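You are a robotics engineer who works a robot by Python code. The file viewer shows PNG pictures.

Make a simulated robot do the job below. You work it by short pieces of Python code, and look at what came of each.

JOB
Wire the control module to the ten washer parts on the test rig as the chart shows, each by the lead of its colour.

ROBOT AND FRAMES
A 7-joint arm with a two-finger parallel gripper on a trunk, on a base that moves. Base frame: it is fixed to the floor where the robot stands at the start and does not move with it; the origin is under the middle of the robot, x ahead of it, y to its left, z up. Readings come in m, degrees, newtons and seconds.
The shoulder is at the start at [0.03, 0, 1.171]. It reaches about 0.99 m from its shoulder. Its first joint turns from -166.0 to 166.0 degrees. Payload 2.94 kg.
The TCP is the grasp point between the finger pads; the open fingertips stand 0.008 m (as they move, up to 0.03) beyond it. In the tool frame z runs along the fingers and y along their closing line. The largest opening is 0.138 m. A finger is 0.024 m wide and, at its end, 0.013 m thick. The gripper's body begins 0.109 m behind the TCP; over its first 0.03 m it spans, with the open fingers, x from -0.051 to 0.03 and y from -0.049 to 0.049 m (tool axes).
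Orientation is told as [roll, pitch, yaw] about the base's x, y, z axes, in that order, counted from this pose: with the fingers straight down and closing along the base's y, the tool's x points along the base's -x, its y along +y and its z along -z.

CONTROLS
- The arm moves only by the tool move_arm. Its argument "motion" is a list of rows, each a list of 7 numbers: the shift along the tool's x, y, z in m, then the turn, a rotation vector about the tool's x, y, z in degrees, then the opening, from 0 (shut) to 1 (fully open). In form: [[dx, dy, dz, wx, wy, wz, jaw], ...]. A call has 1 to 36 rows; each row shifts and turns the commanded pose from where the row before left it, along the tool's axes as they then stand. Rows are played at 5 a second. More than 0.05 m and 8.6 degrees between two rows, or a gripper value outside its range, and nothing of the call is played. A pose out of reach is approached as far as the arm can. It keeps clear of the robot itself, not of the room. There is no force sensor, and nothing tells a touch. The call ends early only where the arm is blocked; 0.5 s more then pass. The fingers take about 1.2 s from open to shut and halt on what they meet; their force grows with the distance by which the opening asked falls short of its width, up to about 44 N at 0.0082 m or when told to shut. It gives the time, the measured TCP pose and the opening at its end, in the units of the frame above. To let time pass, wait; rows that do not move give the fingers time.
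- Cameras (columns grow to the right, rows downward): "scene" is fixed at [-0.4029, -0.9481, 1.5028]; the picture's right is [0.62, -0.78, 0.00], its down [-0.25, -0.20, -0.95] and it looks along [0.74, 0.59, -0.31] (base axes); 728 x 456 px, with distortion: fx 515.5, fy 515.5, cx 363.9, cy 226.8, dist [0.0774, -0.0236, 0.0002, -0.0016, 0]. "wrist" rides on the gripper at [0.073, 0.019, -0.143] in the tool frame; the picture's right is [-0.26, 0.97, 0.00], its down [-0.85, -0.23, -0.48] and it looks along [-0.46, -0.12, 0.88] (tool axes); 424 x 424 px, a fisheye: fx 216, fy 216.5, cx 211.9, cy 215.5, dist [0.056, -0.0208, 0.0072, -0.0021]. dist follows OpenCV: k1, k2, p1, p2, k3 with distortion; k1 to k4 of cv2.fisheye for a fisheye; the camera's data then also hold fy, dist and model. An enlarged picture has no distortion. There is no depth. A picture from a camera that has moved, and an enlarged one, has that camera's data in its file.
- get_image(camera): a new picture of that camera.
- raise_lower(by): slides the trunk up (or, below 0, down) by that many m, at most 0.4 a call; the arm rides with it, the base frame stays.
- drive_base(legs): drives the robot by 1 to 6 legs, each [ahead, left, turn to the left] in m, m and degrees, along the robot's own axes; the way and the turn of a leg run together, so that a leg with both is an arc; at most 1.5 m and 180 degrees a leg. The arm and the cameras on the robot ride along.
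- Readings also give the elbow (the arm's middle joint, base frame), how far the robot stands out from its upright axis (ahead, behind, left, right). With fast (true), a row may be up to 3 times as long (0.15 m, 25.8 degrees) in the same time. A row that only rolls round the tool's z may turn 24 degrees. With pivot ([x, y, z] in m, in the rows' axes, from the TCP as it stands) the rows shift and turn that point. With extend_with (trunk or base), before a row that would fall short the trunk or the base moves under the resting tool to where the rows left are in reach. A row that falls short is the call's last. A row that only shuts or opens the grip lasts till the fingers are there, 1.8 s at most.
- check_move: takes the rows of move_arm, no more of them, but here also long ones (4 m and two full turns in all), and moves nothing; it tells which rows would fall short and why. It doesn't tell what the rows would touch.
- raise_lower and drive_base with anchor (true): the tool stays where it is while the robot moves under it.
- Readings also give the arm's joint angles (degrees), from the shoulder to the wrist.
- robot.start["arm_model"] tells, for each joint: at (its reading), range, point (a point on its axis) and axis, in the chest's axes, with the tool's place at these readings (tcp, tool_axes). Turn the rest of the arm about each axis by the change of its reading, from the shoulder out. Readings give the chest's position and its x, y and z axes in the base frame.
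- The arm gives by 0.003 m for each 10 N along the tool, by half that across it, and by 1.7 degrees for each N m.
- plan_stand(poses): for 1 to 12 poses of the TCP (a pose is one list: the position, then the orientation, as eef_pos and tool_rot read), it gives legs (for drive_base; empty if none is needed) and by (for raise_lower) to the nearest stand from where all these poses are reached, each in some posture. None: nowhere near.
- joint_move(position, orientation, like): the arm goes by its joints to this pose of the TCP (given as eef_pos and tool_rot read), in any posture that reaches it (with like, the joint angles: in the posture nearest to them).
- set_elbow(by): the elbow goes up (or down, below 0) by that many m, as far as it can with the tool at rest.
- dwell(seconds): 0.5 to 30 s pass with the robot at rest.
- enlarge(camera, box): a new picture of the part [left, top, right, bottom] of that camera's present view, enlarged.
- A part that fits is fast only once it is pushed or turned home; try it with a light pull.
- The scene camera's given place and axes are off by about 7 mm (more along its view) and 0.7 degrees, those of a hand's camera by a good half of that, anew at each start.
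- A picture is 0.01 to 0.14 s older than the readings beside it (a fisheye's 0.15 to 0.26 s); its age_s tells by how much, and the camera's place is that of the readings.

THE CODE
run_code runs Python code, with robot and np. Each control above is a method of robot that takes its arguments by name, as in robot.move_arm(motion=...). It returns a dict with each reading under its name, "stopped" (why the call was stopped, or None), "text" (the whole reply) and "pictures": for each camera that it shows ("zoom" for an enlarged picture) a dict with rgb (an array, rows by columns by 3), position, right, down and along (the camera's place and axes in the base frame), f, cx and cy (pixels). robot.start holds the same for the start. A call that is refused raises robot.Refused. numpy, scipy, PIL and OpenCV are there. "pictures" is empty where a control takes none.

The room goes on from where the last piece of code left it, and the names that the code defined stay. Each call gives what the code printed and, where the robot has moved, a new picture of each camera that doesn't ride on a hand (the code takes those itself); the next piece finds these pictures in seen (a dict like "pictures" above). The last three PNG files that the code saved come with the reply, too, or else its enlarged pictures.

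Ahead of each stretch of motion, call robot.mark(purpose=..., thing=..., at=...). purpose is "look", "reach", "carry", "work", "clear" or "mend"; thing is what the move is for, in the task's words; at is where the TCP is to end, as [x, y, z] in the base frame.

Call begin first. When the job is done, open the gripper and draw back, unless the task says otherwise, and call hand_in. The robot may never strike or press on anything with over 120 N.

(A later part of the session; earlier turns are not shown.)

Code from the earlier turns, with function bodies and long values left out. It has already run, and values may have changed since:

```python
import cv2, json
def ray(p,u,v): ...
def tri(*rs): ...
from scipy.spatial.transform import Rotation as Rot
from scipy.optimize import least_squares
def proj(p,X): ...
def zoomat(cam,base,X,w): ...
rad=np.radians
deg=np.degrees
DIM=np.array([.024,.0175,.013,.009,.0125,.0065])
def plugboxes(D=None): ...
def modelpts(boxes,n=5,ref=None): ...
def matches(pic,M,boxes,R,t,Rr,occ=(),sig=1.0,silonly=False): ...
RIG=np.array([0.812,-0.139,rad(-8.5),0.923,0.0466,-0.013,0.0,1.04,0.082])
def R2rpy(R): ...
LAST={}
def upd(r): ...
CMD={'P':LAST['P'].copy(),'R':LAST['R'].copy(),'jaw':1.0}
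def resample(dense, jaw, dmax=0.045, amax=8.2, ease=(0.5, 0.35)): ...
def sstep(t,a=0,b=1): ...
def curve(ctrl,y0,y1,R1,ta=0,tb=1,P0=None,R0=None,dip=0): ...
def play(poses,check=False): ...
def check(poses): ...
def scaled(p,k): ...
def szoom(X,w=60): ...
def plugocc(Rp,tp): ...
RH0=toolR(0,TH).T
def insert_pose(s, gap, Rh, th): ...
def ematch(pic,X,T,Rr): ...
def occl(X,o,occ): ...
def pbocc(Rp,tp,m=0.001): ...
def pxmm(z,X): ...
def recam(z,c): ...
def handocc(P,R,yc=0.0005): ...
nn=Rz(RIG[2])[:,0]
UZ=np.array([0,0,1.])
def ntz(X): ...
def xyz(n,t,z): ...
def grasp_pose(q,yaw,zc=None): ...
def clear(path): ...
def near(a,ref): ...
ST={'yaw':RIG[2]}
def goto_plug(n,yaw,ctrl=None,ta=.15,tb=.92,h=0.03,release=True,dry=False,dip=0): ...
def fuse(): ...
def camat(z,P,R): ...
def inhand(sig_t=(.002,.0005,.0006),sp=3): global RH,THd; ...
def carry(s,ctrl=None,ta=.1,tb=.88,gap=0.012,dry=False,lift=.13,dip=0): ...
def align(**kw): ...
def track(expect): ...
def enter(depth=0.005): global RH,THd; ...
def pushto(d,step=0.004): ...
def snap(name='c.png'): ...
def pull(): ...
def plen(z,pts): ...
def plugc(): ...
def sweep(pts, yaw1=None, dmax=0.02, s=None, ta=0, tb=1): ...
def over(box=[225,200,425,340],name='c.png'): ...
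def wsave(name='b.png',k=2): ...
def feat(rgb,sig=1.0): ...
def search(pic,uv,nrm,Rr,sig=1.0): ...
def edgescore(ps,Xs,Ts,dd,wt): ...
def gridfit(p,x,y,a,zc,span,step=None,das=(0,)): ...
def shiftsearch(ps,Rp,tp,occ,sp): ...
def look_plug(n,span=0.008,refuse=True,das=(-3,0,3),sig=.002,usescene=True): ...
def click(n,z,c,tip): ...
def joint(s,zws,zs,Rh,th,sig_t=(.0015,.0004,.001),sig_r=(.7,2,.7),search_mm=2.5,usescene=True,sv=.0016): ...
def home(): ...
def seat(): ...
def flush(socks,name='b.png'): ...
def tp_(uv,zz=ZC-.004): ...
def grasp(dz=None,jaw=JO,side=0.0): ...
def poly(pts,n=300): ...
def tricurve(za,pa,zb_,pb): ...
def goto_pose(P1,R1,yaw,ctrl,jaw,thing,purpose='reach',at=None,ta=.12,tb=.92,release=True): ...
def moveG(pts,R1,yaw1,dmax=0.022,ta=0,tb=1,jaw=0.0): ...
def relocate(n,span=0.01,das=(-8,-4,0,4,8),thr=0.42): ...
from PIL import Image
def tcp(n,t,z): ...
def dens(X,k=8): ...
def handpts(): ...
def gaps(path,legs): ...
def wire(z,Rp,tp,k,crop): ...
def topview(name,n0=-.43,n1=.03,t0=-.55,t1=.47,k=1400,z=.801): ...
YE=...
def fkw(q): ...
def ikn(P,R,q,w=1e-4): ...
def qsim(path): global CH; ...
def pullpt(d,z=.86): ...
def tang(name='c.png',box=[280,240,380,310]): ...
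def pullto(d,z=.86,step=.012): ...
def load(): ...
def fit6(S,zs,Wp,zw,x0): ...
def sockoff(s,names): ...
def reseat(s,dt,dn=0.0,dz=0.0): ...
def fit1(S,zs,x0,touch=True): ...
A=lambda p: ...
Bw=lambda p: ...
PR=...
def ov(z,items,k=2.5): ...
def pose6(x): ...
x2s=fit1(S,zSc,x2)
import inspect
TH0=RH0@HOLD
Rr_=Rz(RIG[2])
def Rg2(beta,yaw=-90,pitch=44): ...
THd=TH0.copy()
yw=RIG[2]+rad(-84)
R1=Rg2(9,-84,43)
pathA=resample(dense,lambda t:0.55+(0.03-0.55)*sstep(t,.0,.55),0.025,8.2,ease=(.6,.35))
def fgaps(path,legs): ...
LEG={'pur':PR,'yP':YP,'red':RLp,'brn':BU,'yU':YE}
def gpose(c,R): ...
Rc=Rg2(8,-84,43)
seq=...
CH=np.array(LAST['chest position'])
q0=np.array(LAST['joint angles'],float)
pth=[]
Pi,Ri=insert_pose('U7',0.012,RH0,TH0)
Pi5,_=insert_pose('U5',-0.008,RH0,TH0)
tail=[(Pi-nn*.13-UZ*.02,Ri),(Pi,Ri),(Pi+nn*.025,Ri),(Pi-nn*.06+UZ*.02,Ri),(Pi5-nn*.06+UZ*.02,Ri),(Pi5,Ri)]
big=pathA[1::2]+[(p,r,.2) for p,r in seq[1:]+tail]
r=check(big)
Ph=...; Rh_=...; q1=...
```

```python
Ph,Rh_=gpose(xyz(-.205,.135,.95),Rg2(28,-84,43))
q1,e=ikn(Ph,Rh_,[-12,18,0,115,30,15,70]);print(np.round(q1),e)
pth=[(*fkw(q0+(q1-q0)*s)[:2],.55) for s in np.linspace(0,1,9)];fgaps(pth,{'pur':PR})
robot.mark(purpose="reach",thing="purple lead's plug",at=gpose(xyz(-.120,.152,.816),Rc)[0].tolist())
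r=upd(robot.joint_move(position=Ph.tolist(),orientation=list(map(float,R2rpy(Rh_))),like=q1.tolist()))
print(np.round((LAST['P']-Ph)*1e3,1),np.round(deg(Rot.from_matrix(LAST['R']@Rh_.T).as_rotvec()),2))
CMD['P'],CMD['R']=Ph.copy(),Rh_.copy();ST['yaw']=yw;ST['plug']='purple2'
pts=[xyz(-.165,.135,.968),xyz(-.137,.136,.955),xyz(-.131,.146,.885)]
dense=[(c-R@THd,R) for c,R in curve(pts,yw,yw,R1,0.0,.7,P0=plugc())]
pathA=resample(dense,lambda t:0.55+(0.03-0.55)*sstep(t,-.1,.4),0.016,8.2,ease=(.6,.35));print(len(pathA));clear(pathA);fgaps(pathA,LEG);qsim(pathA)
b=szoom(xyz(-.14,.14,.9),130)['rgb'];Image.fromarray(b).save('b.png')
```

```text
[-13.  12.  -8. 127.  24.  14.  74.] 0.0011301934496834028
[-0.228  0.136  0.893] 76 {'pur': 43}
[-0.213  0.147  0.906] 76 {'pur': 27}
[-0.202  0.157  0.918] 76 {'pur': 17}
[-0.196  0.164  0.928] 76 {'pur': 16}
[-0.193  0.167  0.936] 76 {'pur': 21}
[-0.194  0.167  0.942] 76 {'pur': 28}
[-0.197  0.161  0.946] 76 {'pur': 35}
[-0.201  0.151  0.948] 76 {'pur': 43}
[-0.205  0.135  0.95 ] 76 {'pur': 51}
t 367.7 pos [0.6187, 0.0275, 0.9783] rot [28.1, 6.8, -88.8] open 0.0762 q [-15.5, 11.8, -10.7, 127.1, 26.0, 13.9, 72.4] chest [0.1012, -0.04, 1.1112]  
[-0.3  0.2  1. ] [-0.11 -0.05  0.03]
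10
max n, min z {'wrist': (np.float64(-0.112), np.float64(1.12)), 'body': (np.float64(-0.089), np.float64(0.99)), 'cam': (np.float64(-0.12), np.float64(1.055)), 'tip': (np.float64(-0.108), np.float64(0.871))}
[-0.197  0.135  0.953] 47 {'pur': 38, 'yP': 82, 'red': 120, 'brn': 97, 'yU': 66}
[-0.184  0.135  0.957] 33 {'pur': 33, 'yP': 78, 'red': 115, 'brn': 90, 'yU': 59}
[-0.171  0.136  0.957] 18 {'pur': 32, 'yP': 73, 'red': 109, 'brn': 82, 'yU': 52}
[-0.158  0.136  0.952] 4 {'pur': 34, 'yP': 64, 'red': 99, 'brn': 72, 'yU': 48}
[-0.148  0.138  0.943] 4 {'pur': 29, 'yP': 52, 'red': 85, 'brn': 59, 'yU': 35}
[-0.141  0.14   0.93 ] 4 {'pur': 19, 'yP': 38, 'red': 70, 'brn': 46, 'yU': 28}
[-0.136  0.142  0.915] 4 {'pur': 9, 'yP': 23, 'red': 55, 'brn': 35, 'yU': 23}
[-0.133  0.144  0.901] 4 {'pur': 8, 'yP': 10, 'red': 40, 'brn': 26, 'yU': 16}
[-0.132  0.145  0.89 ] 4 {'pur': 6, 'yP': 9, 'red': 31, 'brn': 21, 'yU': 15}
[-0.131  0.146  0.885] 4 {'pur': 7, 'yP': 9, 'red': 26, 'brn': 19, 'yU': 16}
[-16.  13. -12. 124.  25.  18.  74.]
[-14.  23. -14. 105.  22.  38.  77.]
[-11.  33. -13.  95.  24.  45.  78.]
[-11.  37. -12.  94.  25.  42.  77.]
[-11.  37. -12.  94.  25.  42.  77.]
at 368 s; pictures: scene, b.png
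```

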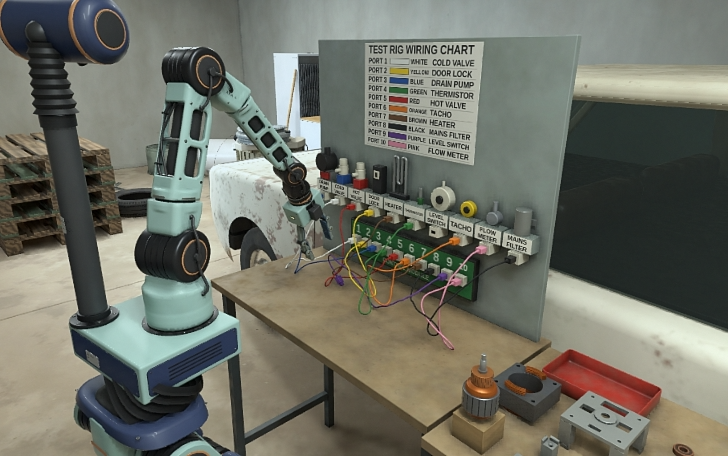

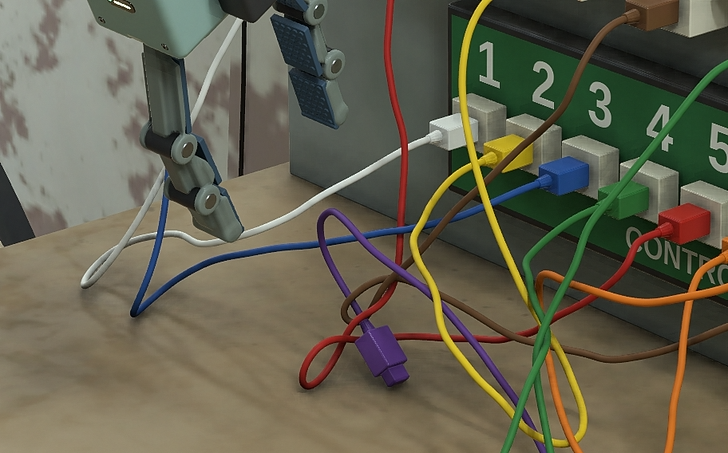

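```python
def wview(X,w=130,name='c.png',k=2,items=None,legs=None):
    W=camat(robot.get_image(camera='wrist')['pictures']['wrist'],CMD['P'],CMD['R']);z=camat(zoomat('wrist',W,X,w),CMD['P'],CMD['R'])
    im=ov(z,items or [],k)
    for v in (legs or {}).values():
        for u in proj(z,np.array(v)): cv2.circle(im,tuple(np.round((u+.5)*k-.5).astype(int)),3,(255,255,255),1)
    Image.fromarray(im).save(name);return z
z=wview(xyz(-.13,.15,.86),130,items=[pose6(x2s)],legs=LEG)
```

```text
at 368 s; pictures: c.png
```

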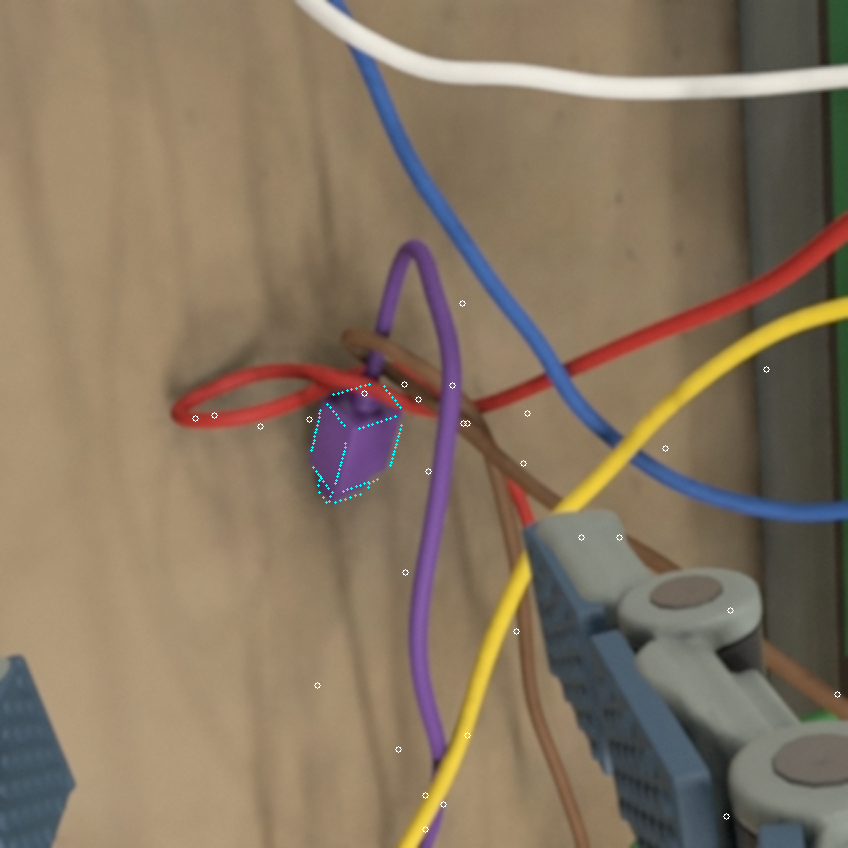

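```python
zW=z;zS=szoom(xyz(-.12,.14,.87),85)
Image.fromarray(cv2.resize(zS['rgb'],None,fx=2,fy=2,interpolation=cv2.INTER_CUBIC)).save('b.png')
```

```text
at 368 s; pictures: b.png
```

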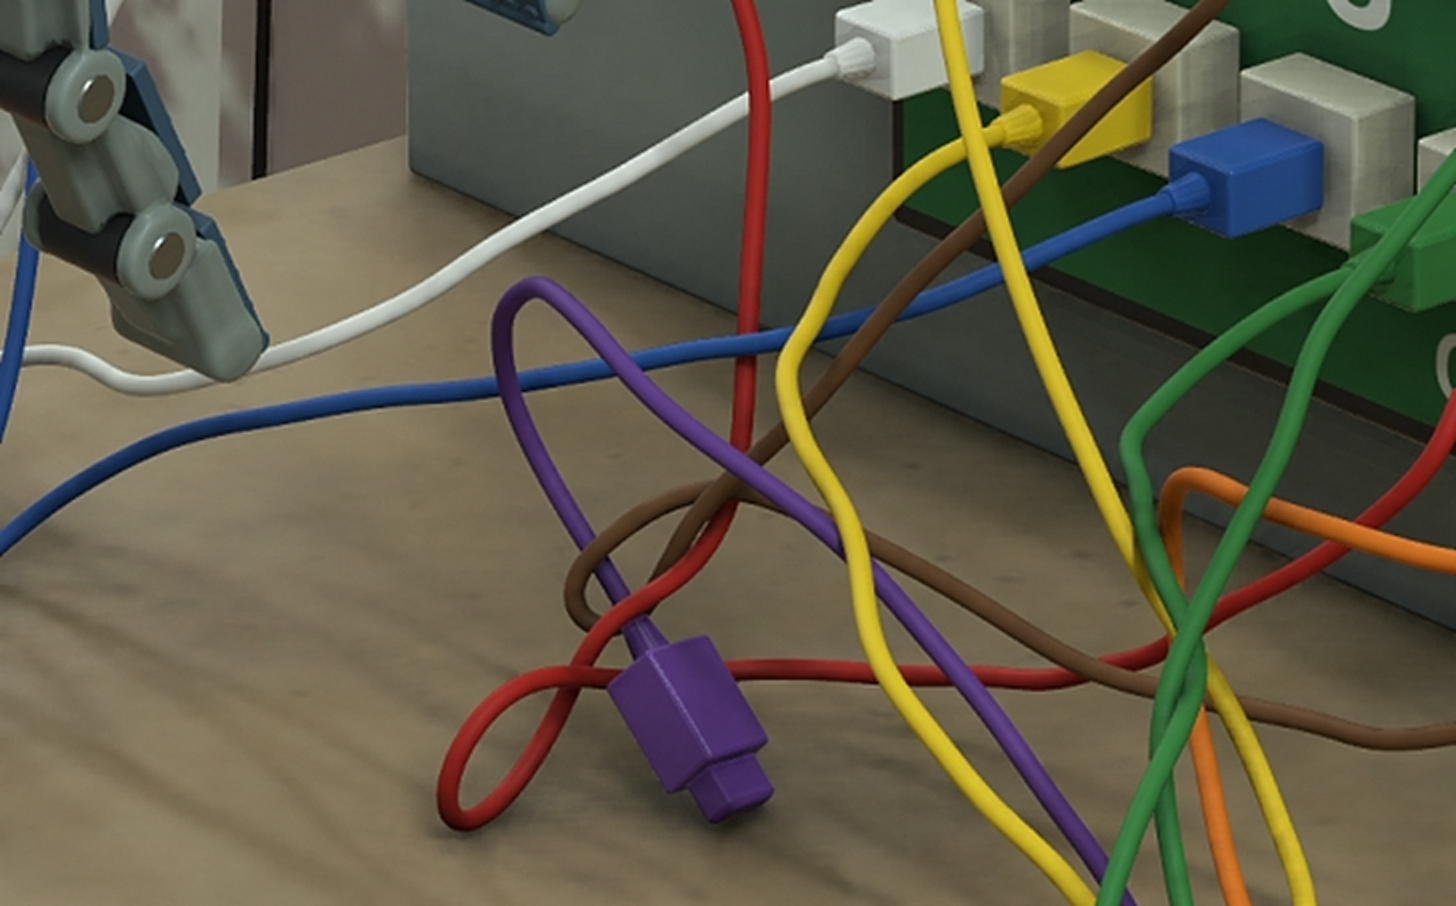

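```python
h=lambda L:[(np.array(p)+.5)/2-.5 for p in L]
print('purple');PR2=tricurve(zW,h([(414,246),(435,290),(451,370),(445,460),(428,560),(419,640),(428,715),(439,770),(430,840)]),zS,h([(500,320),(512,297),(535,287),(570,305),(620,360),(680,420),(760,478),(830,535),(900,608),(980,700),(1060,810),(1120,895)]))
print('purple in');PI2=tricurve(zW,h([(374,368),(386,315),(398,272)]),zS,h([(635,615),(600,560),(550,475),(515,405),(501,350),(503,315)]))
print('yellow');YP2=tricurve(zW,h([(840,308),(770,332),(690,395),(620,460),(560,520),(510,600),(475,700),(450,765),(410,840)]),zS,h([(1000,133),(940,158),(880,210),(835,280),(792,360),(792,410),(825,480),(855,550),(872,640),(900,695),(980,795),(1080,895)]))
print('brown up');BU2=tricurve(zW,h([(840,708),(780,660),(660,565),(545,495),(490,450),(440,410),(390,372)]),zS,h([(1215,5),(1120,90),(1010,195),(900,298),(820,395),(760,455),(705,505),(670,560),(640,600)]))
print('red up');RU2=tricurve(zW,h([(840,230),(760,290),(660,332),(570,372),(490,405),(440,412),(390,395),(340,378),(280,372)]),zS,h([(745,5),(758,90),(753,250),(745,380),(735,480),(712,545),(670,585),(615,615),(585,655),(560,715),(520,785),(470,820)]))
print('brown low');BL2=tricurve(zW,h([(350,336),(390,348),(440,380),(485,430),(505,520),(525,620),(540,720),(578,840)]),zS,h([(590,625),(575,590),(600,545),(650,508),(720,490),(780,508),(880,548),(980,605),(1080,662),(1160,688),(1260,712)]))
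```

```text
purple
[207. 123.] [0.7153 0.0782 0.8837] [-0.133  0.195  0.884] 2.3
[217. 145.] [0.7112 0.0703 0.8904] [-0.135  0.186  0.89 ] 0.0
[225. 185.] [0.7043 0.0554 0.9001] [-0.14   0.171  0.9  ] 0.0
[222. 230.] [0.697  0.0392 0.9015] [-0.144  0.154  0.901] 0.0
[214. 280.] [0.6879 0.021  0.9001] [-0.15   0.134  0.9  ] 0.0
[209. 320.] [0.6828 0.0045 0.8964] [-0.153  0.117  0.896] 0.0
[214. 357.] [ 0.6836 -0.0154  0.8887] [-0.149  0.097  0.889] 0.0
[219. 385.] [ 0.7188 -0.0664  0.8132] [-0.106  0.053  0.813] 0.0
[215. 420.] [ 0.6889 -0.0607  0.858 ] [-0.136  0.054  0.858] 0.3
purple in
[187. 184.] [0.719  0.0538 0.841 ] [-0.125  0.171  0.841] 0.0
[193. 157.] [0.7177 0.0659 0.8563] [-0.128  0.183  0.856] 0.1
[199. 136.] [0.7265 0.0738 0.8513] [-0.121  0.192  0.851] 0.1
yellow
[420. 154.] [0.8057 0.037  0.903 ] [-0.037  0.169  0.903] 0.0
[385. 166.] [0.7869 0.0375 0.9001] [-0.055  0.166  0.9  ] 0.1
[345. 197.] [0.7642 0.0305 0.8972] [-0.077  0.156  0.897] 0.1
[310. 230.] [0.7444 0.0223 0.8938] [-0.095  0.144  0.894] 0.1
[280. 260.] [0.7273 0.0143 0.8913] [-0.11   0.134  0.891] 0.1
[255. 300.] [0.711  0.0013 0.8892] [-0.124  0.118  0.889] 0.0
[237. 350.] [ 0.696  -0.0172  0.8887] [-0.136  0.098  0.889] 0.0
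[225. 382.] [ 0.6863 -0.0297  0.8871] [-0.144  0.084  0.887] 0.0
[205. 420.] [ 0.6742 -0.0458  0.8804] [-0.153  0.066  0.88 ] 0.0
brown up
[420. 354.] [ 0.7506 -0.0328  0.9397] [-0.08   0.091  0.94 ] 0.0
[390. 330.] [ 0.7479 -0.0226  0.9281] [-0.084  0.101  0.928] 0.0
[330. 282.] [ 0.7418 -0.0009  0.9036] [-0.094  0.121  0.904] 0.0
[272. 247.] [0.734  0.0171 0.8779] [-0.104  0.138  0.878] 0.1
[245. 225.] [0.7311 0.0289 0.8641] [-0.109  0.149  0.864] 0.1
[220. 205.] [0.7283 0.0399 0.8506] [-0.114  0.159  0.851] 0.0
[195. 186.] [0.7267 0.0507 0.834 ] [-0.117  0.17   0.834] 0.1
red up
[420. 115.] [0.7686 0.0599 0.9376] [-0.077  0.185  0.938] 2.1
[380. 145.] [0.7603 0.0521 0.9268] [-0.084  0.176  0.927] 0.0
[330. 166.] [0.7544 0.0473 0.903 ] [-0.089  0.171  0.903] 0.0
[285. 186.] [0.7463 0.0423 0.8804] [-0.096  0.164  0.88 ] 0.0
[245. 202.] [0.7378 0.0379 0.858 ] [-0.104  0.159  0.858] 0.0
[220. 206.] [0.7314 0.0385 0.8453] [-0.11   0.158  0.845] 0.1
[195. 197.] [0.7238 0.0456 0.8364] [-0.119  0.164  0.836] 0.0
[170. 189.] [0.7158 0.0529 0.8281] [-0.128  0.17   0.828] 0.1
[140. 186.] [0.708  0.0577 0.8107] [-0.136  0.174  0.811] 0.0
brown low
[175. 168.] [0.7231 0.0615 0.8256] [-0.122  0.18   0.826] 0.2
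[195. 174.] [0.7232 0.0573 0.8437] [-0.121  0.176  0.844] 0.1
[220. 190.] [0.7294 0.047  0.8522] [-0.114  0.166  0.852] 0.1
[242. 215.] [0.7374 0.0317 0.8539] [-0.103  0.153  0.854] 0.1
[252. 260.] [0.737  0.0082 0.8532] [-0.1    0.129  0.853] 0.0
[262. 310.] [ 0.7401 -0.0218  0.8458] [-0.092  0.1    0.846] 0.0
[270. 360.] [ 0.7387 -0.0521  0.8428] [-0.088  0.07   0.843] 0.0
[289. 420.] [ 0.7358 -0.0873  0.8483] [-0.086  0.035  0.848] 1.8
at 368 s; pictures: none, as the robot has not moved
```

```python
PR2=np.delete(PR2,7,0)
LEG={'pur':PR2,'yP':YP2,'red':RU2,'brn':BU2,'brl':BL2,'yU':YE}
R1=Rg2(10,-84,43);R2=Rg2(14,-84,43)
pts=[xyz(-.165,.138,.966),xyz(-.129,.146,.955),xyz(-.1275,.147,.890)]
dense=[(c-R@THd,R) for c,R in curve(pts,yw,yw,R1,0.0,.7,P0=plugc())]
pa=resample(dense,lambda t:0.55+(0.02-0.55)*sstep(t,-.1,.4),0.016,8.2,ease=(.6,.8))
pb=[(*gpose(xyz(-.1285,.146,.878),R1),.03),(*gpose(xyz(-.130,.1445,.866),Rg2(12,-84,43)),.08),(*gpose(xyz(-.131,.1435,.856),Rg2(13,-84,43)),.14),(*gpose(xyz(-.131,.143,.848),R2),.19),(*gpose(xyz(-.1305,.143,.844),R2),.20)]
pathA=pa+pb;clear(pathA);fgaps(pathA,LEG);r=check(pathA)
assert 'every row is in reach' in r['text']
play(pathA)
zS=szoom(xyz(-.12,.14,.86),85);Image.fromarray(ov(zS,[pose6(x2s)],2)).save('b.png')
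zW=wview(xyz(-.12,.15,.82),100,items=[pose6(x2s)])
```

```text
max n, min z {'wrist': (np.float64(-0.114), np.float64(1.074)), 'body': (np.float64(-0.088), np.float64(0.946)), 'cam': (np.float64(-0.12), np.float64(1.012)), 'tip': (np.float64(-0.105), np.float64(0.83))}
[-0.197  0.136  0.953] 45 {'pur': 70, 'yP': 90, 'red': 102, 'brn': 96, 'brl': 134, 'yU': 67}
[-0.183  0.137  0.956] 29 {'pur': 67, 'yP': 86, 'red': 95, 'brn': 89, 'brl': 129, 'yU': 61}
[-0.169  0.139  0.956] 13 {'pur': 61, 'yP': 80, 'red': 87, 'brn': 82, 'brl': 122, 'yU': 55}
[-0.156  0.141  0.952] 3 {'pur': 54, 'yP': 72, 'red': 76, 'brn': 72, 'brl': 113, 'yU': 49}
[-0.144  0.143  0.944] 3 {'pur': 44, 'yP': 60, 'red': 61, 'brn': 58, 'brl': 100, 'yU': 36}
[-0.136  0.145  0.932] 3 {'pur': 32, 'yP': 46, 'red': 49, 'brn': 45, 'brl': 85, 'yU': 28}
[-0.131  0.146  0.917] 3 {'pur': 18, 'yP': 30, 'red': 40, 'brn': 33, 'brl': 69, 'yU': 22}
[-0.128  0.147  0.903] 3 {'pur': 5, 'yP': 16, 'red': 33, 'brn': 24, 'brl': 55, 'yU': 16}
[-0.128  0.147  0.89 ] 3 {'pur': 7, 'yP': 6, 'red': 28, 'brn': 17, 'brl': 43, 'yU': 15}
[-0.129  0.146  0.878] 4 {'pur': 5, 'yP': 7, 'red': 24, 'brn': 13, 'brl': 32, 'yU': 14}
[-0.13   0.144  0.866] 11 {'pur': 2, 'yP': 5, 'red': 19, 'brn': 9, 'brl': 22, 'yU': 13}
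[-0.131  0.144  0.856] 19 {'pur': 9, 'yP': 6, 'red': 13, 'brn': 5, 'brl': 14, 'yU': 11}
[-0.131  0.143  0.848] 26 {'pur': 6, 'yP': 3, 'red': 8, 'brn': 3, 'brl': 8, 'yU': 11}
[-0.13   0.143  0.844] 28 {'pur': 6, 'yP': 4, 'red': 5, 'brn': 1, 'brl': 4, 'yU': 11}
check: every row is in reach
t 371.3 pos [0.7024, 0.0216, 0.8737] rot [14.3, 9.2, -91.0] open 0.027 q [-7.9, 37.9, -7.1, 101.2, 26.1, 28.7, 73.2] chest [0.1012, -0.04, 1.1118]  
  rows 14 err mm [ 1.6 -0.5 -0.2] deg [-0.  -0.2 -0.2]
at 371 s; pictures: scene, b.png, c.png
```

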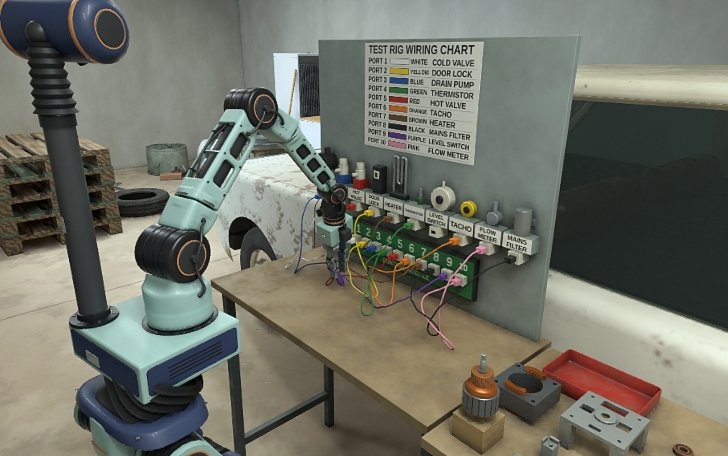

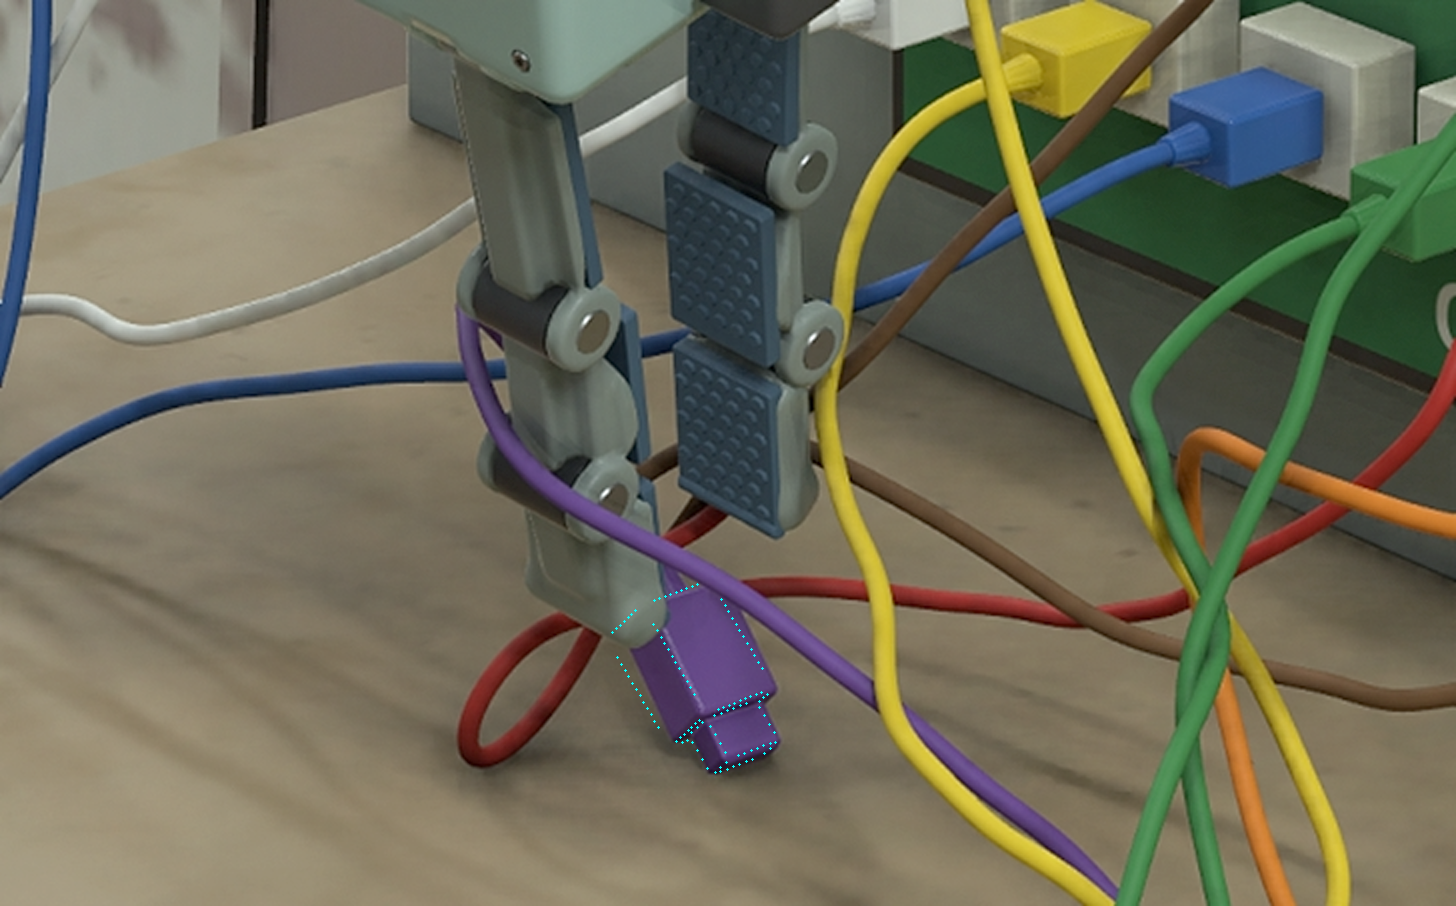

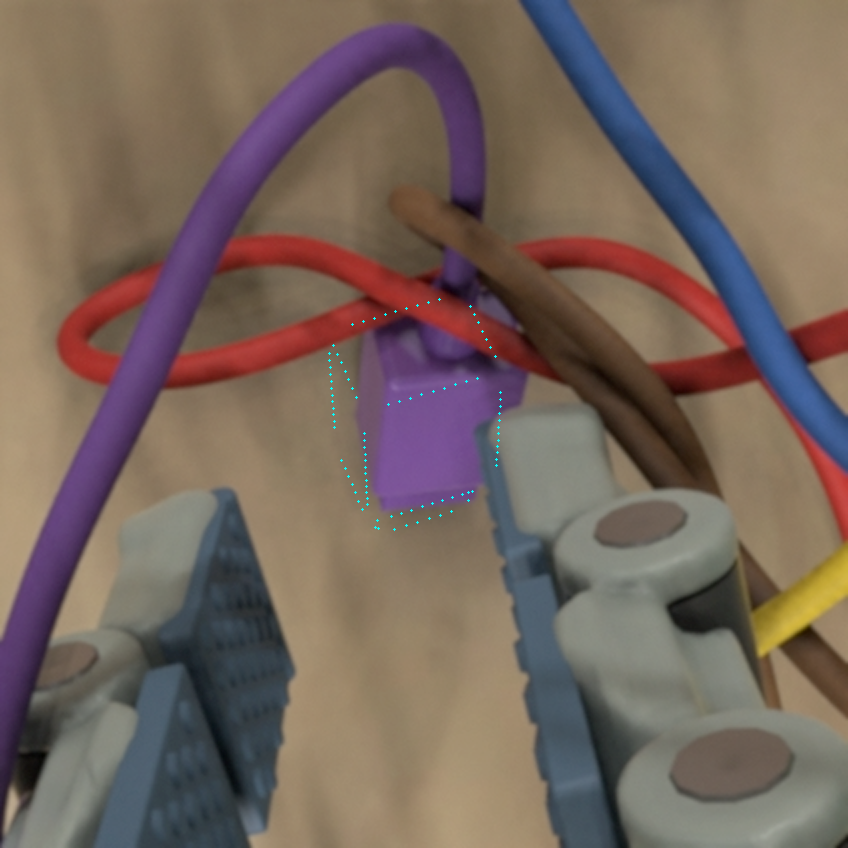

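```python
a,b,c=np.array(DIM[:3])/2;l,w_,h_=DIM[3],DIM[4]/2,DIM[5]/2
S=[([a,-b,c],(703,712)),([a,b,c],(777,688)),([a,-b,-c],(677,738)),([a+l,-w_,h_],(724,757)),([a+l,w_,h_],(781,738)),([a+l,-w_,-h_],(711,772))]
Wp=[([-a,-b,c],(388,385)),([-a,b,c],(530,372)),([a,-b,c],(381,498)),([a,-b,-c],(356,417)),([-a,-b,-c],(367,320))]
x3=fit6(S,zS,Wp,zW,x2s)
def hocc(P,R,w):
    o=[];d=w/2-.0094
    for s_ in(-1,1):
        o+=[(R,P+R@[0,s_*(d+.0144),.0095],np.array([.0125,.0065,.021])),(R,P+R@[0,s_*(d+.021),-.007],np.array([.014,.009,.009])),(R,P+R@[0,s_*(d+.020),-.028],np.array([.0125,.009,.017]))]
    return o
def efit(x0,views,oc):
    B=plugboxes();M=modelpts(B);x=x0.copy();pss=[scaled(z,min(1,5/pxmm(z,pose6(x0)[1]))) for z in views]
    for Rr in(4,3,2,2):
        Rp,tp=pose6(x);ms=[matches(ps,M,B,Rp,tp,Rr,oc+plugocc(Rp,tp)) for ps in pss]
        def f(x):
            Rp,tp=pose6(x);r=np.concatenate([((proj(ps,M[0][idx]@Rp.T+tp)-tg)*nr).sum(1)*w for ps,(idx,tg,nr,w) in zip(pss,ms)])
            return np.r_[np.sign(r)*np.sqrt(np.log1p(r*r)),(x-x0)/np.r_[[.002]*3,[.08]*3]]
        x=least_squares(f,x,x_scale=[1e-3]*3+[.02]*3).x
    print(np.round(x[:3],4),np.round(deg(x[3:]),1));return x
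x3=efit(x3,[zS,zW],hocc(CMD['P'],CMD['R'],.027))
Image.fromarray(np.hstack([ov(zW,[pose6(x3)],2)[150:750,200:700],ov(zS,[pose6(x3)],3)[720:1320,800:1300]])).save('c.png')
Rp,tp=pose6(x3);print('plug in tool',np.round(CMD['R'].T@(tp-LAST['P'])*1e3,1),'nominal',np.round(TH0*1e3,1),'misalign',np.round(deg(Rot.from_matrix(Rp.T@CMD['R']@RH0).as_rotvec()),1))
print(np.round(Rr_.T@Rp@RH0.T,3))
```

```text
[-0.1163  0.1546  0.8159] yaw,pitch,roll [-92.2  46.9  -0.6] res [ 1.  -0.1  1.8 -0.7 -1.9  0.5  1.4  0.4  0.7  0.5  0.2 -0.6  0.3  4.2  0.9 -0.3 -1.8  1.  -0.1  0.7 -1.3 -6.6]
[-0.1164  0.1548  0.815 ] [-93.8  44.9   1.2]
plug in tool [ 5.   6.8 63.8] nominal [-0.2  0.5 31.4] misalign [ 2.2 -2.  16.7]
[[ 0.075  0.997  0.032]
 [ 0.972 -0.08   0.221]
 [ 0.223  0.015 -0.975]]
at 371 s; pictures: c.png
```

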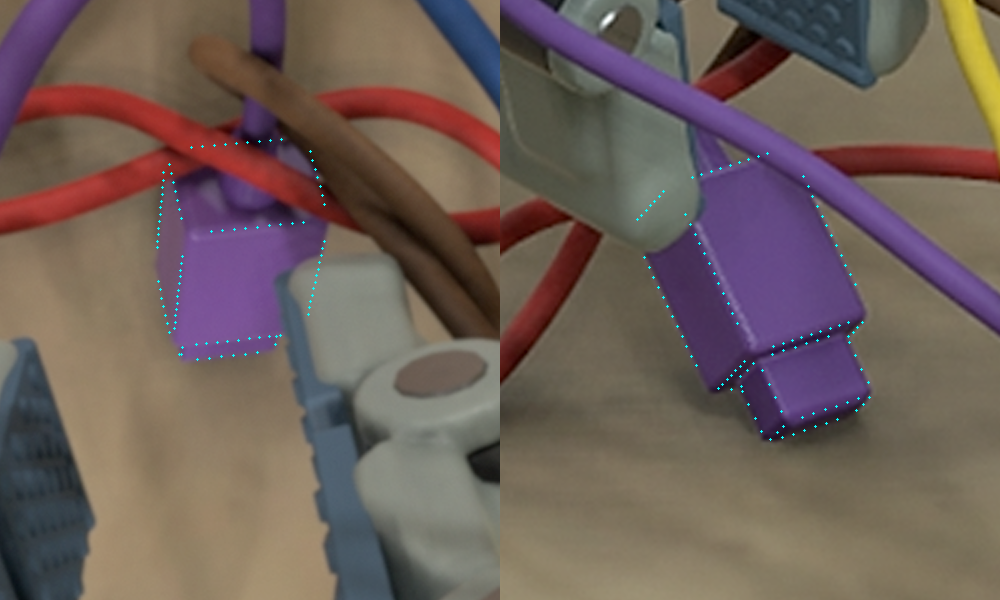

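```python
p=[(*gpose(xyz(-.1255,.1445,.840),Rg2(12.5,-87,44)),.20),(*gpose(xyz(-.120,.1465,.835),Rg2(11,-90,44)),.205),(*gpose(xyz(-.1175,.1485,.829),Rg2(10,-92,44)),.205)]
clear(p);play(p);ST['yaw']=RIG[2]+rad(-92)
zS=szoom(xyz(-.12,.14,.85),70);Image.fromarray(ov(zS,[pose6(x3)],2)).save('b.png')
zW=wview(xyz(-.117,.155,.82),80,items=[pose6(x3)])
```

```text
max n, min z {'wrist': (np.float64(-0.112), np.float64(1.061)), 'body': (np.float64(-0.084), np.float64(0.932)), 'cam': (np.float64(-0.104), np.float64(1.001)), 'tip': (np.float64(-0.095), np.float64(0.815))}
t 372.3 pos [0.7164, 0.0246, 0.8595] rot [10.3, 12.2, -99.3] open 0.027 q [-8.0, 42.4, -8.4, 95.3, 28.7, 33.2, 79.8] chest [0.1012, -0.04, 1.1118]  
  rows 3 err mm [ 0.7 -0.1  0.4] deg [ 0.  -0.1 -0.2]
at 372 s; pictures: scene, b.png, c.png
```

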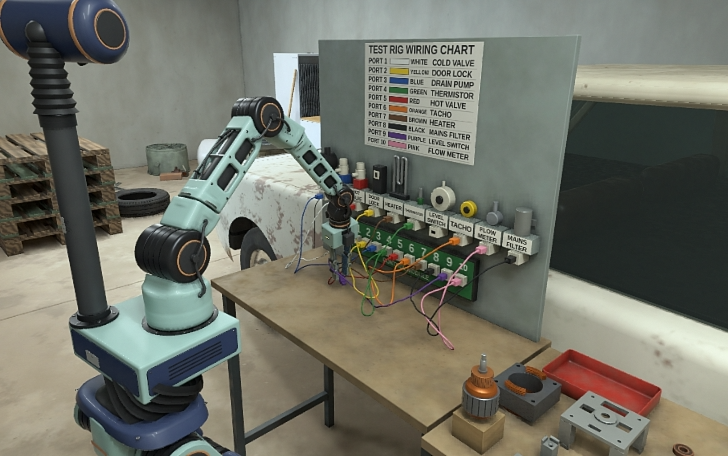

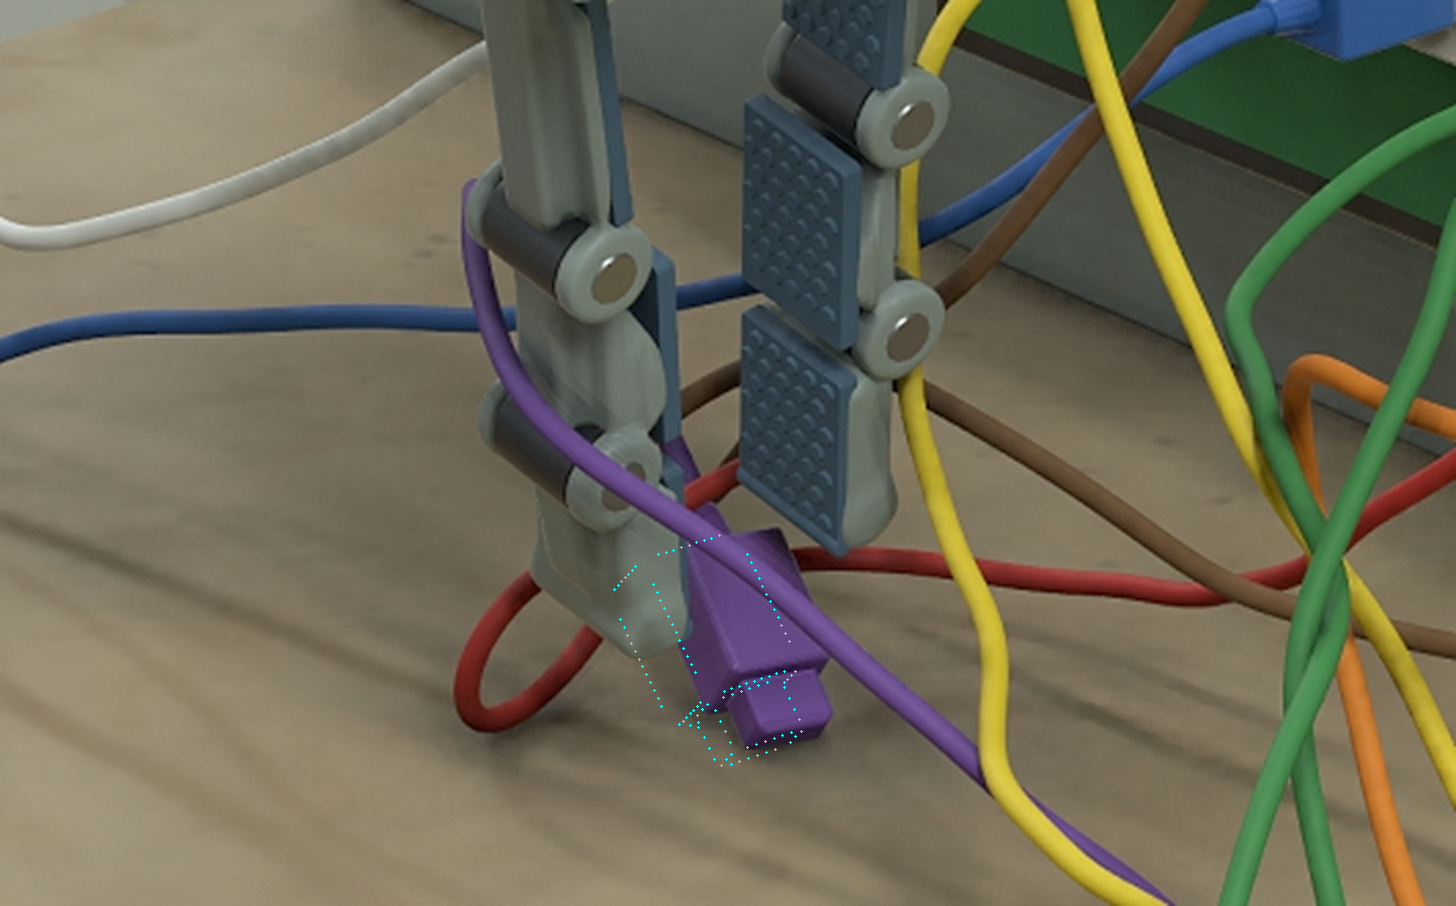

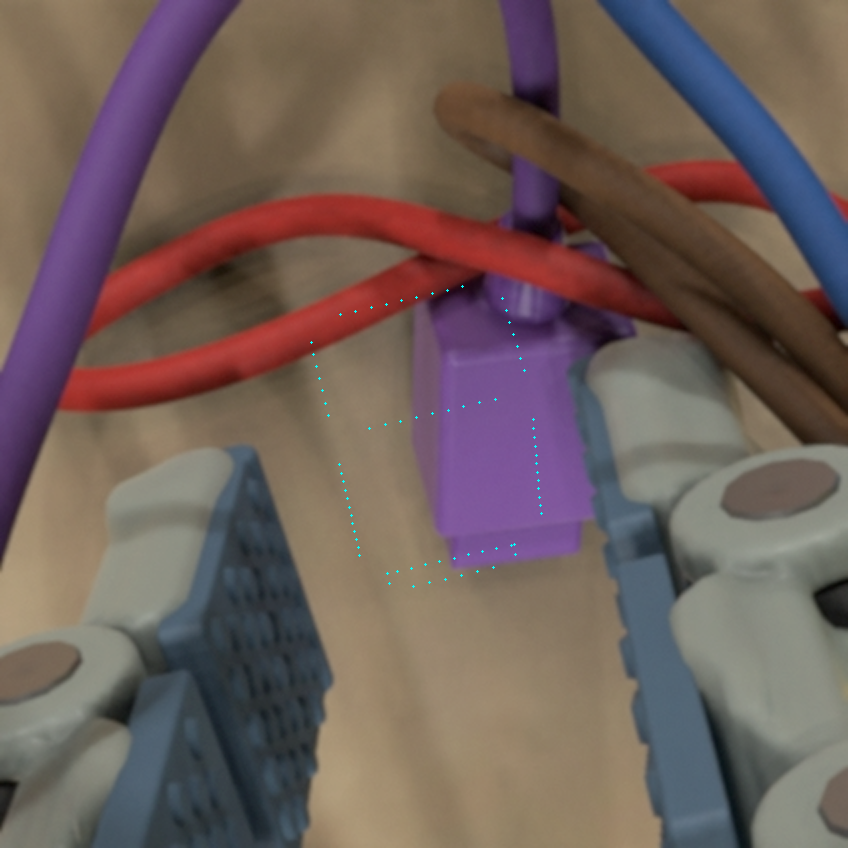

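```python
S=[([a,-b,c],(736,672)),([a,b,c],(829,655)),([a,-b,-c],(707,711)),([a+l,-w_,h_],(757,724)),([a+l,w_,h_],(832,709)),([a+l,-w_,-h_],(746,746)),([-a,b,c],(779,530))]
Wp=[([-a,-b,c],(447,355)),([-a,b,c],(636,333)),([a,-b,c],(438,538)),([a,-b,-c],(413,440)),([a+l,-w_,h_],(452,568)),([a+l,w_,h_],(581,553))]
x4=fit6(S,zS,Wp,zW,x3)
x4=efit(x4,[zS,zW],hocc(CMD['P'],CMD['R'],.027))
Image.fromarray(np.hstack([ov(zW,[pose6(x4)],2)[150:750,250:750],ov(zS,[pose6(x4)],3)[650:1250,880:1380]])).save('c.png')
def rel(x):
    Rp,tp=pose6(x);R=CMD['R'];P=CMD['P'];print('plug in tool',np.round(R.T@(tp-P)*1e3,1),'misalign',np.round(deg(Rot.from_matrix(Rp.T@R@RH0).as_rotvec()),1))
    for nm,v in{'back top far':[-a,b,c],'front top far':[a,b,c],'back top near':[-a,-b,c],'front top near':[a,-b,c],'back bot near':[-a,-b,-c],'front bot near':[a,-b,-c],'nose tip top far':[a+l,w_,h_]}.items(): print('  ',nm,np.round(R.T@(tp+Rp@v-P)*1e3,1))
rel(x4)
# far pad's tip corners by triangulation
for us,uw in(((741,478),(570,368)),):
    X,e=tri(ray(zS,*h([us])[0]),ray(zW,*h([uw])[0]));print('far pad left tip corner in tool',np.round(CMD['R'].T@(X-CMD['P'])*1e3,1),e)
```

```text
[-0.1071  0.1559  0.8138] yaw,pitch,roll [-104.4   36.7   -5.3] res [ 0.1 -1.8  4.  -1.5  0.4  0.9  2.6  1.   2.1  2.3  1.2  0.7  2.1 -3.7 -1.9 -0.3  1.1 -1.  -1.1 -0.6 -1.9  0.5 -1.2 -0.  -2.6 -1.1]
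[-0.1071  0.156   0.8134] [-105.1   35.6   -3.6]
plug in tool [ 3.8  7.7 49.8] misalign [ 2.8  9.3 16.7]
   back top far [ 9.7 20.  41.1]
   front top far [-11.3  13.3  49.6]
   back top near [13.8  3.1 38. ]
   front top near [-7.2 -3.6 46.5]
   back bot near [19.   2.1 50. ]
   front bot near [-2.  -4.5 58.5]
   nose tip top far [-17.1   8.4  55.4]
far pad left tip corner in tool [12.2 14.  30. ] [np.float64(8.358333775165283e-05), np.float64(8.358333775169653e-05)]
at 372 s; pictures: c.png
```

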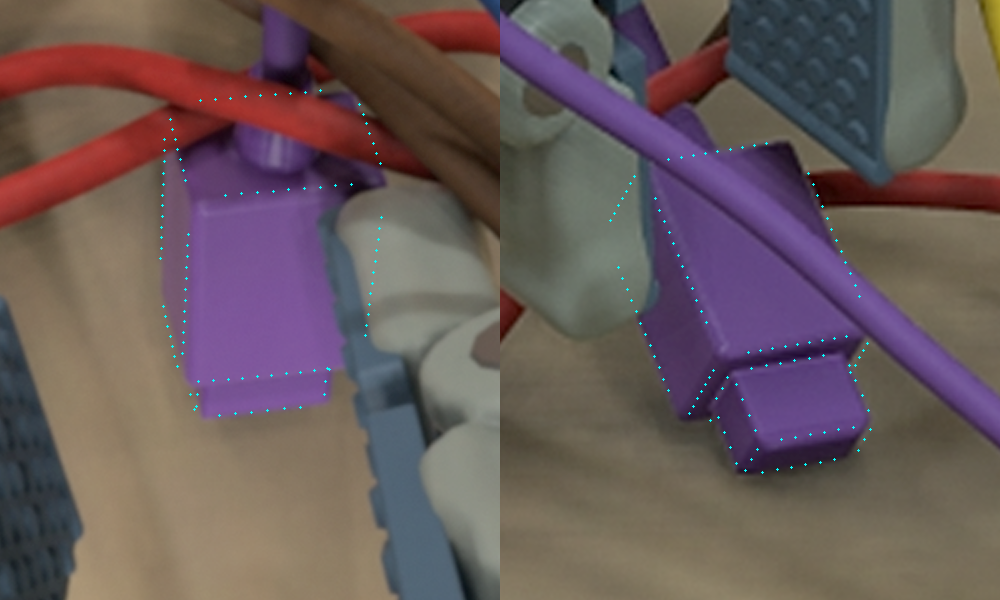

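```python
p=[(*gpose(xyz(-.1145,.1425,.825),Rg2(14,-94,43)),.205),(*gpose(xyz(-.1105,.141,.818),Rg2(17,-97,42)),.205),(*gpose(xyz(-.109,.1425,.812),Rg2(17,-99,41)),.205)]
def tipz(path):
    for P,R,j in path: print('tip min z',round(min((P+R@[x_,s_*(max(j*.138,.018)/2+y_),.030-z_])[2] for x_ in(-.012,.012) for s_ in(-1,1) for y_,z_ in((0,0),(.008,.001),(.013,.005))),4))
tipz(p);clear(p);play(p);ST['yaw']=RIG[2]+rad(-99)
zS=szoom(xyz(-.11,.14,.84),60);Image.fromarray(ov(zS,[pose6(x4)],2)).save('b.png')
zW=wview(xyz(-.107,.155,.82),80,items=[pose6(x4)])
```

```text
tip min z 0.8194
tip min z 0.8113
tip min z 0.8054
max n, min z {'wrist': (np.float64(-0.131), np.float64(1.036)), 'body': (np.float64(-0.094), np.float64(0.91)), 'cam': (np.float64(-0.112), np.float64(0.98)), 'tip': (np.float64(-0.088), np.float64(0.798))}
t 374.0 pos [0.7185, 0.0211, 0.8414] rot [17.2, 11.1, -105.2] open 0.027 q [-10.5, 41.9, -8.8, 102.3, 32.6, 18.8, 82.4] chest [0.1011, -0.04, 1.1118]  
  rows 3 err mm [-0.7  1.3  0.1] deg [-0.1 -0.   0. ]
at 375 s; pictures: scene, b.png, c.png
```

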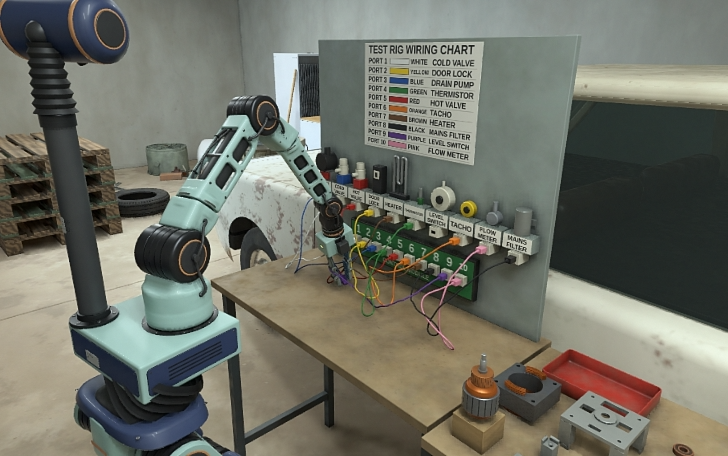

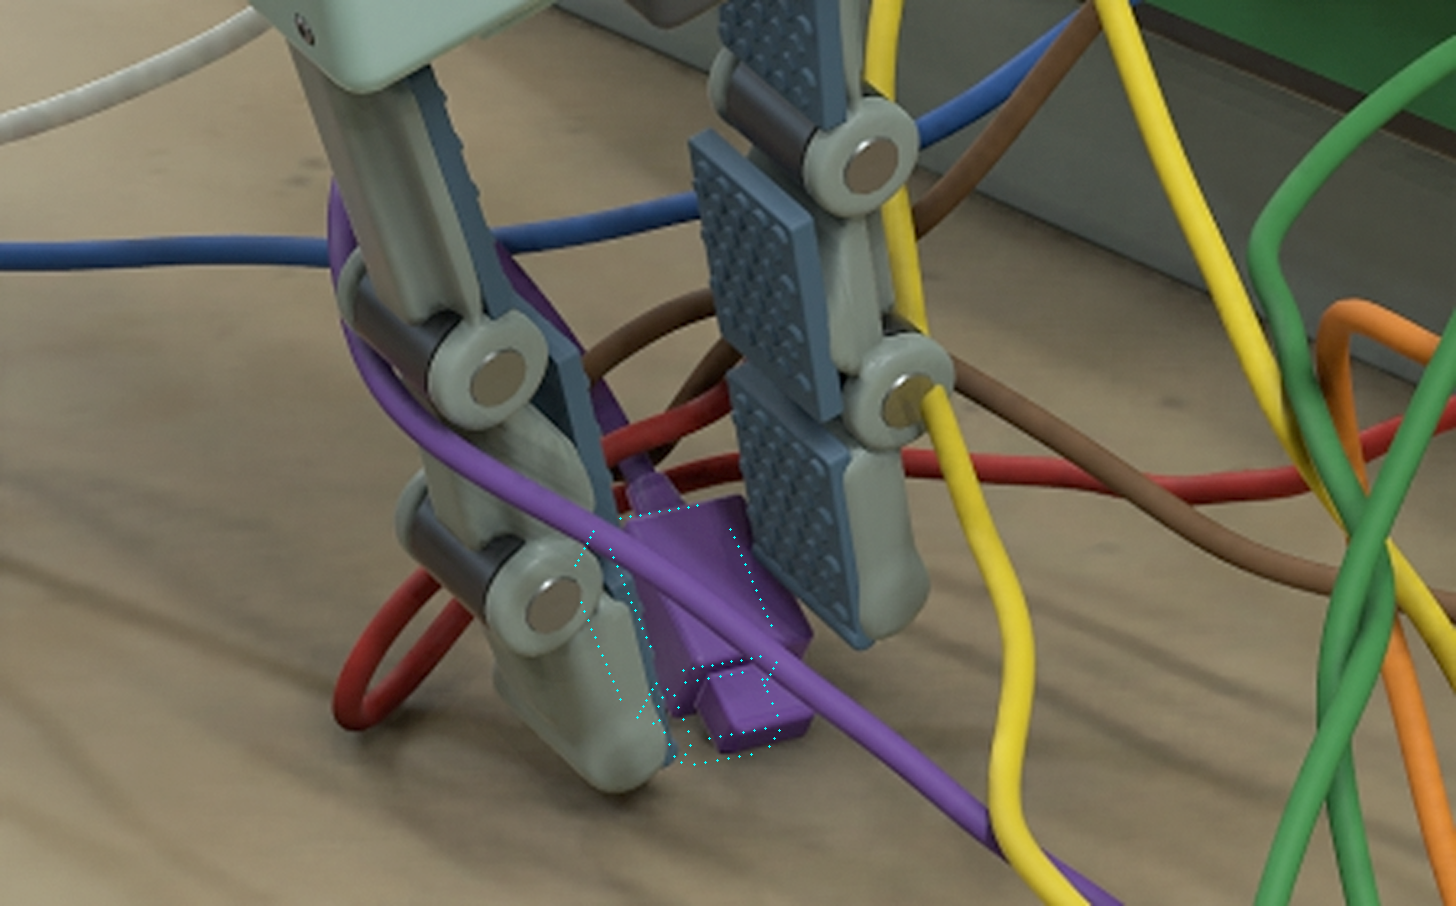

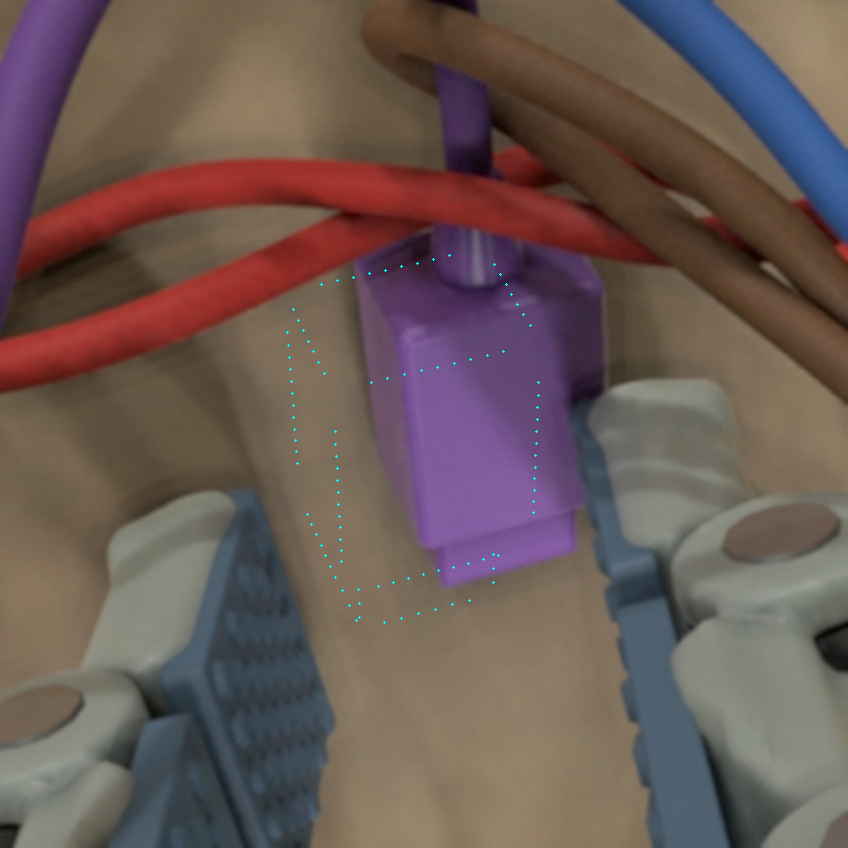

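```python
S=[([a,b,c],(813,636)),([a+l,-w_,h_],(733,727)),([a+l,w_,h_],(813,712)),([a+l,-w_,-h_],(723,752)),([-a,b,c],(744,496)),([-a,-b,c],(630,522)),([a,-b,-c],(674,716))]
Wp=[([-a,-b,c],(405,333)),([-a,b,c],(603,288)),([a,-b,c],(422,548)),([-a,-b,-c],(355,262)),([a+l,-w_,h_],(444,586)),([a+l,w_,h_],(577,551))]
x5=fit6(S,zS,Wp,zW,x4)
x5=efit(x5,[zS,zW],hocc(LAST['P'],CMD['R'],.027))
Image.fromarray(np.hstack([ov(zW,[pose6(x5)],2)[150:750,250:750],ov(zS,[pose6(x5)],3)[650:1250,880:1380]])).save('c.png')
rel(x5)
X,e=tri(ray(zS,*h([(752,548)])[0]),ray(zW,*h([(569,403)])[0]));print('far pad left tip corner in tool',np.round(CMD['R'].T@(X-CMD['P'])*1e3,1),e, ntz(X))
Rp,tp=pose6(x5);print('same in plug frame',np.round(Rp.T@(X-tp)*1e3,1))
for v in([.012,.014,.030],[-.012,.014,.030],[.012,-.013,.03],[-.012,-.013,.03]): print(v,np.round(Rp.T@(CMD['P']+CMD['R']@v-tp)*1e3,1))
print('lowest plug z',min((tp+Rp@[x_,y_,z_])[2] for x_,y_,z_ in[(a+l,w_,-h_),(a+l,-w_,-h_),(a,b,-c),(a,-b,-c)]))
```

```text
[-0.0998  0.1568  0.8121] yaw,pitch,roll [-102.2   32.9   -2.8] res [ 5.1  0.3  3.5 -0.4  6.8 -1.9  1.4  0.9  3.7 -1.9  2.  -3.3  1.1  1.  -2.3  3.1 -0.  -2.4 -1.5  1.7 -3.3 -5.9 -3.8  1.6 -5.2 -0.6]
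[-0.0996  0.1567  0.8123] [-100.1   32.6    1.1]
plug in tool [14.7  7.2 36.2] misalign [11.6 11.3 10.8]
   back top far [22.6 19.1 28.7]
   front top far [ 0.7 15.2 36.5]
   back top near [24.   2.1 24.1]
   front top near [ 2.  -1.8 31.9]
   back bot near [28.7 -0.8 35.9]
   front bot near [ 6.7 -4.7 43.7]
   nose tip top far [-6.  10.7 41.8]
far pad left tip corner in tool [13.3 13.8 29.3] [np.float64(0.00043167716229399166), np.float64(0.000431677162294068)] [-0.0958  0.1533  0.8204]
same in plug frame [-2.1  4.6  8.2]
[0.012, 0.014, 0.03] [-0.7  5.1  8.1]
[-0.012, 0.014, 0.03] [21.6  7.  16.7]
[0.012, -0.013, 0.03] [  3.8 -20.8   2.2]
[-0.012, -0.013, 0.03] [ 26.1 -19.   10.9]
lowest plug z 0.7985130802133457
at 375 s; pictures: c.png
```

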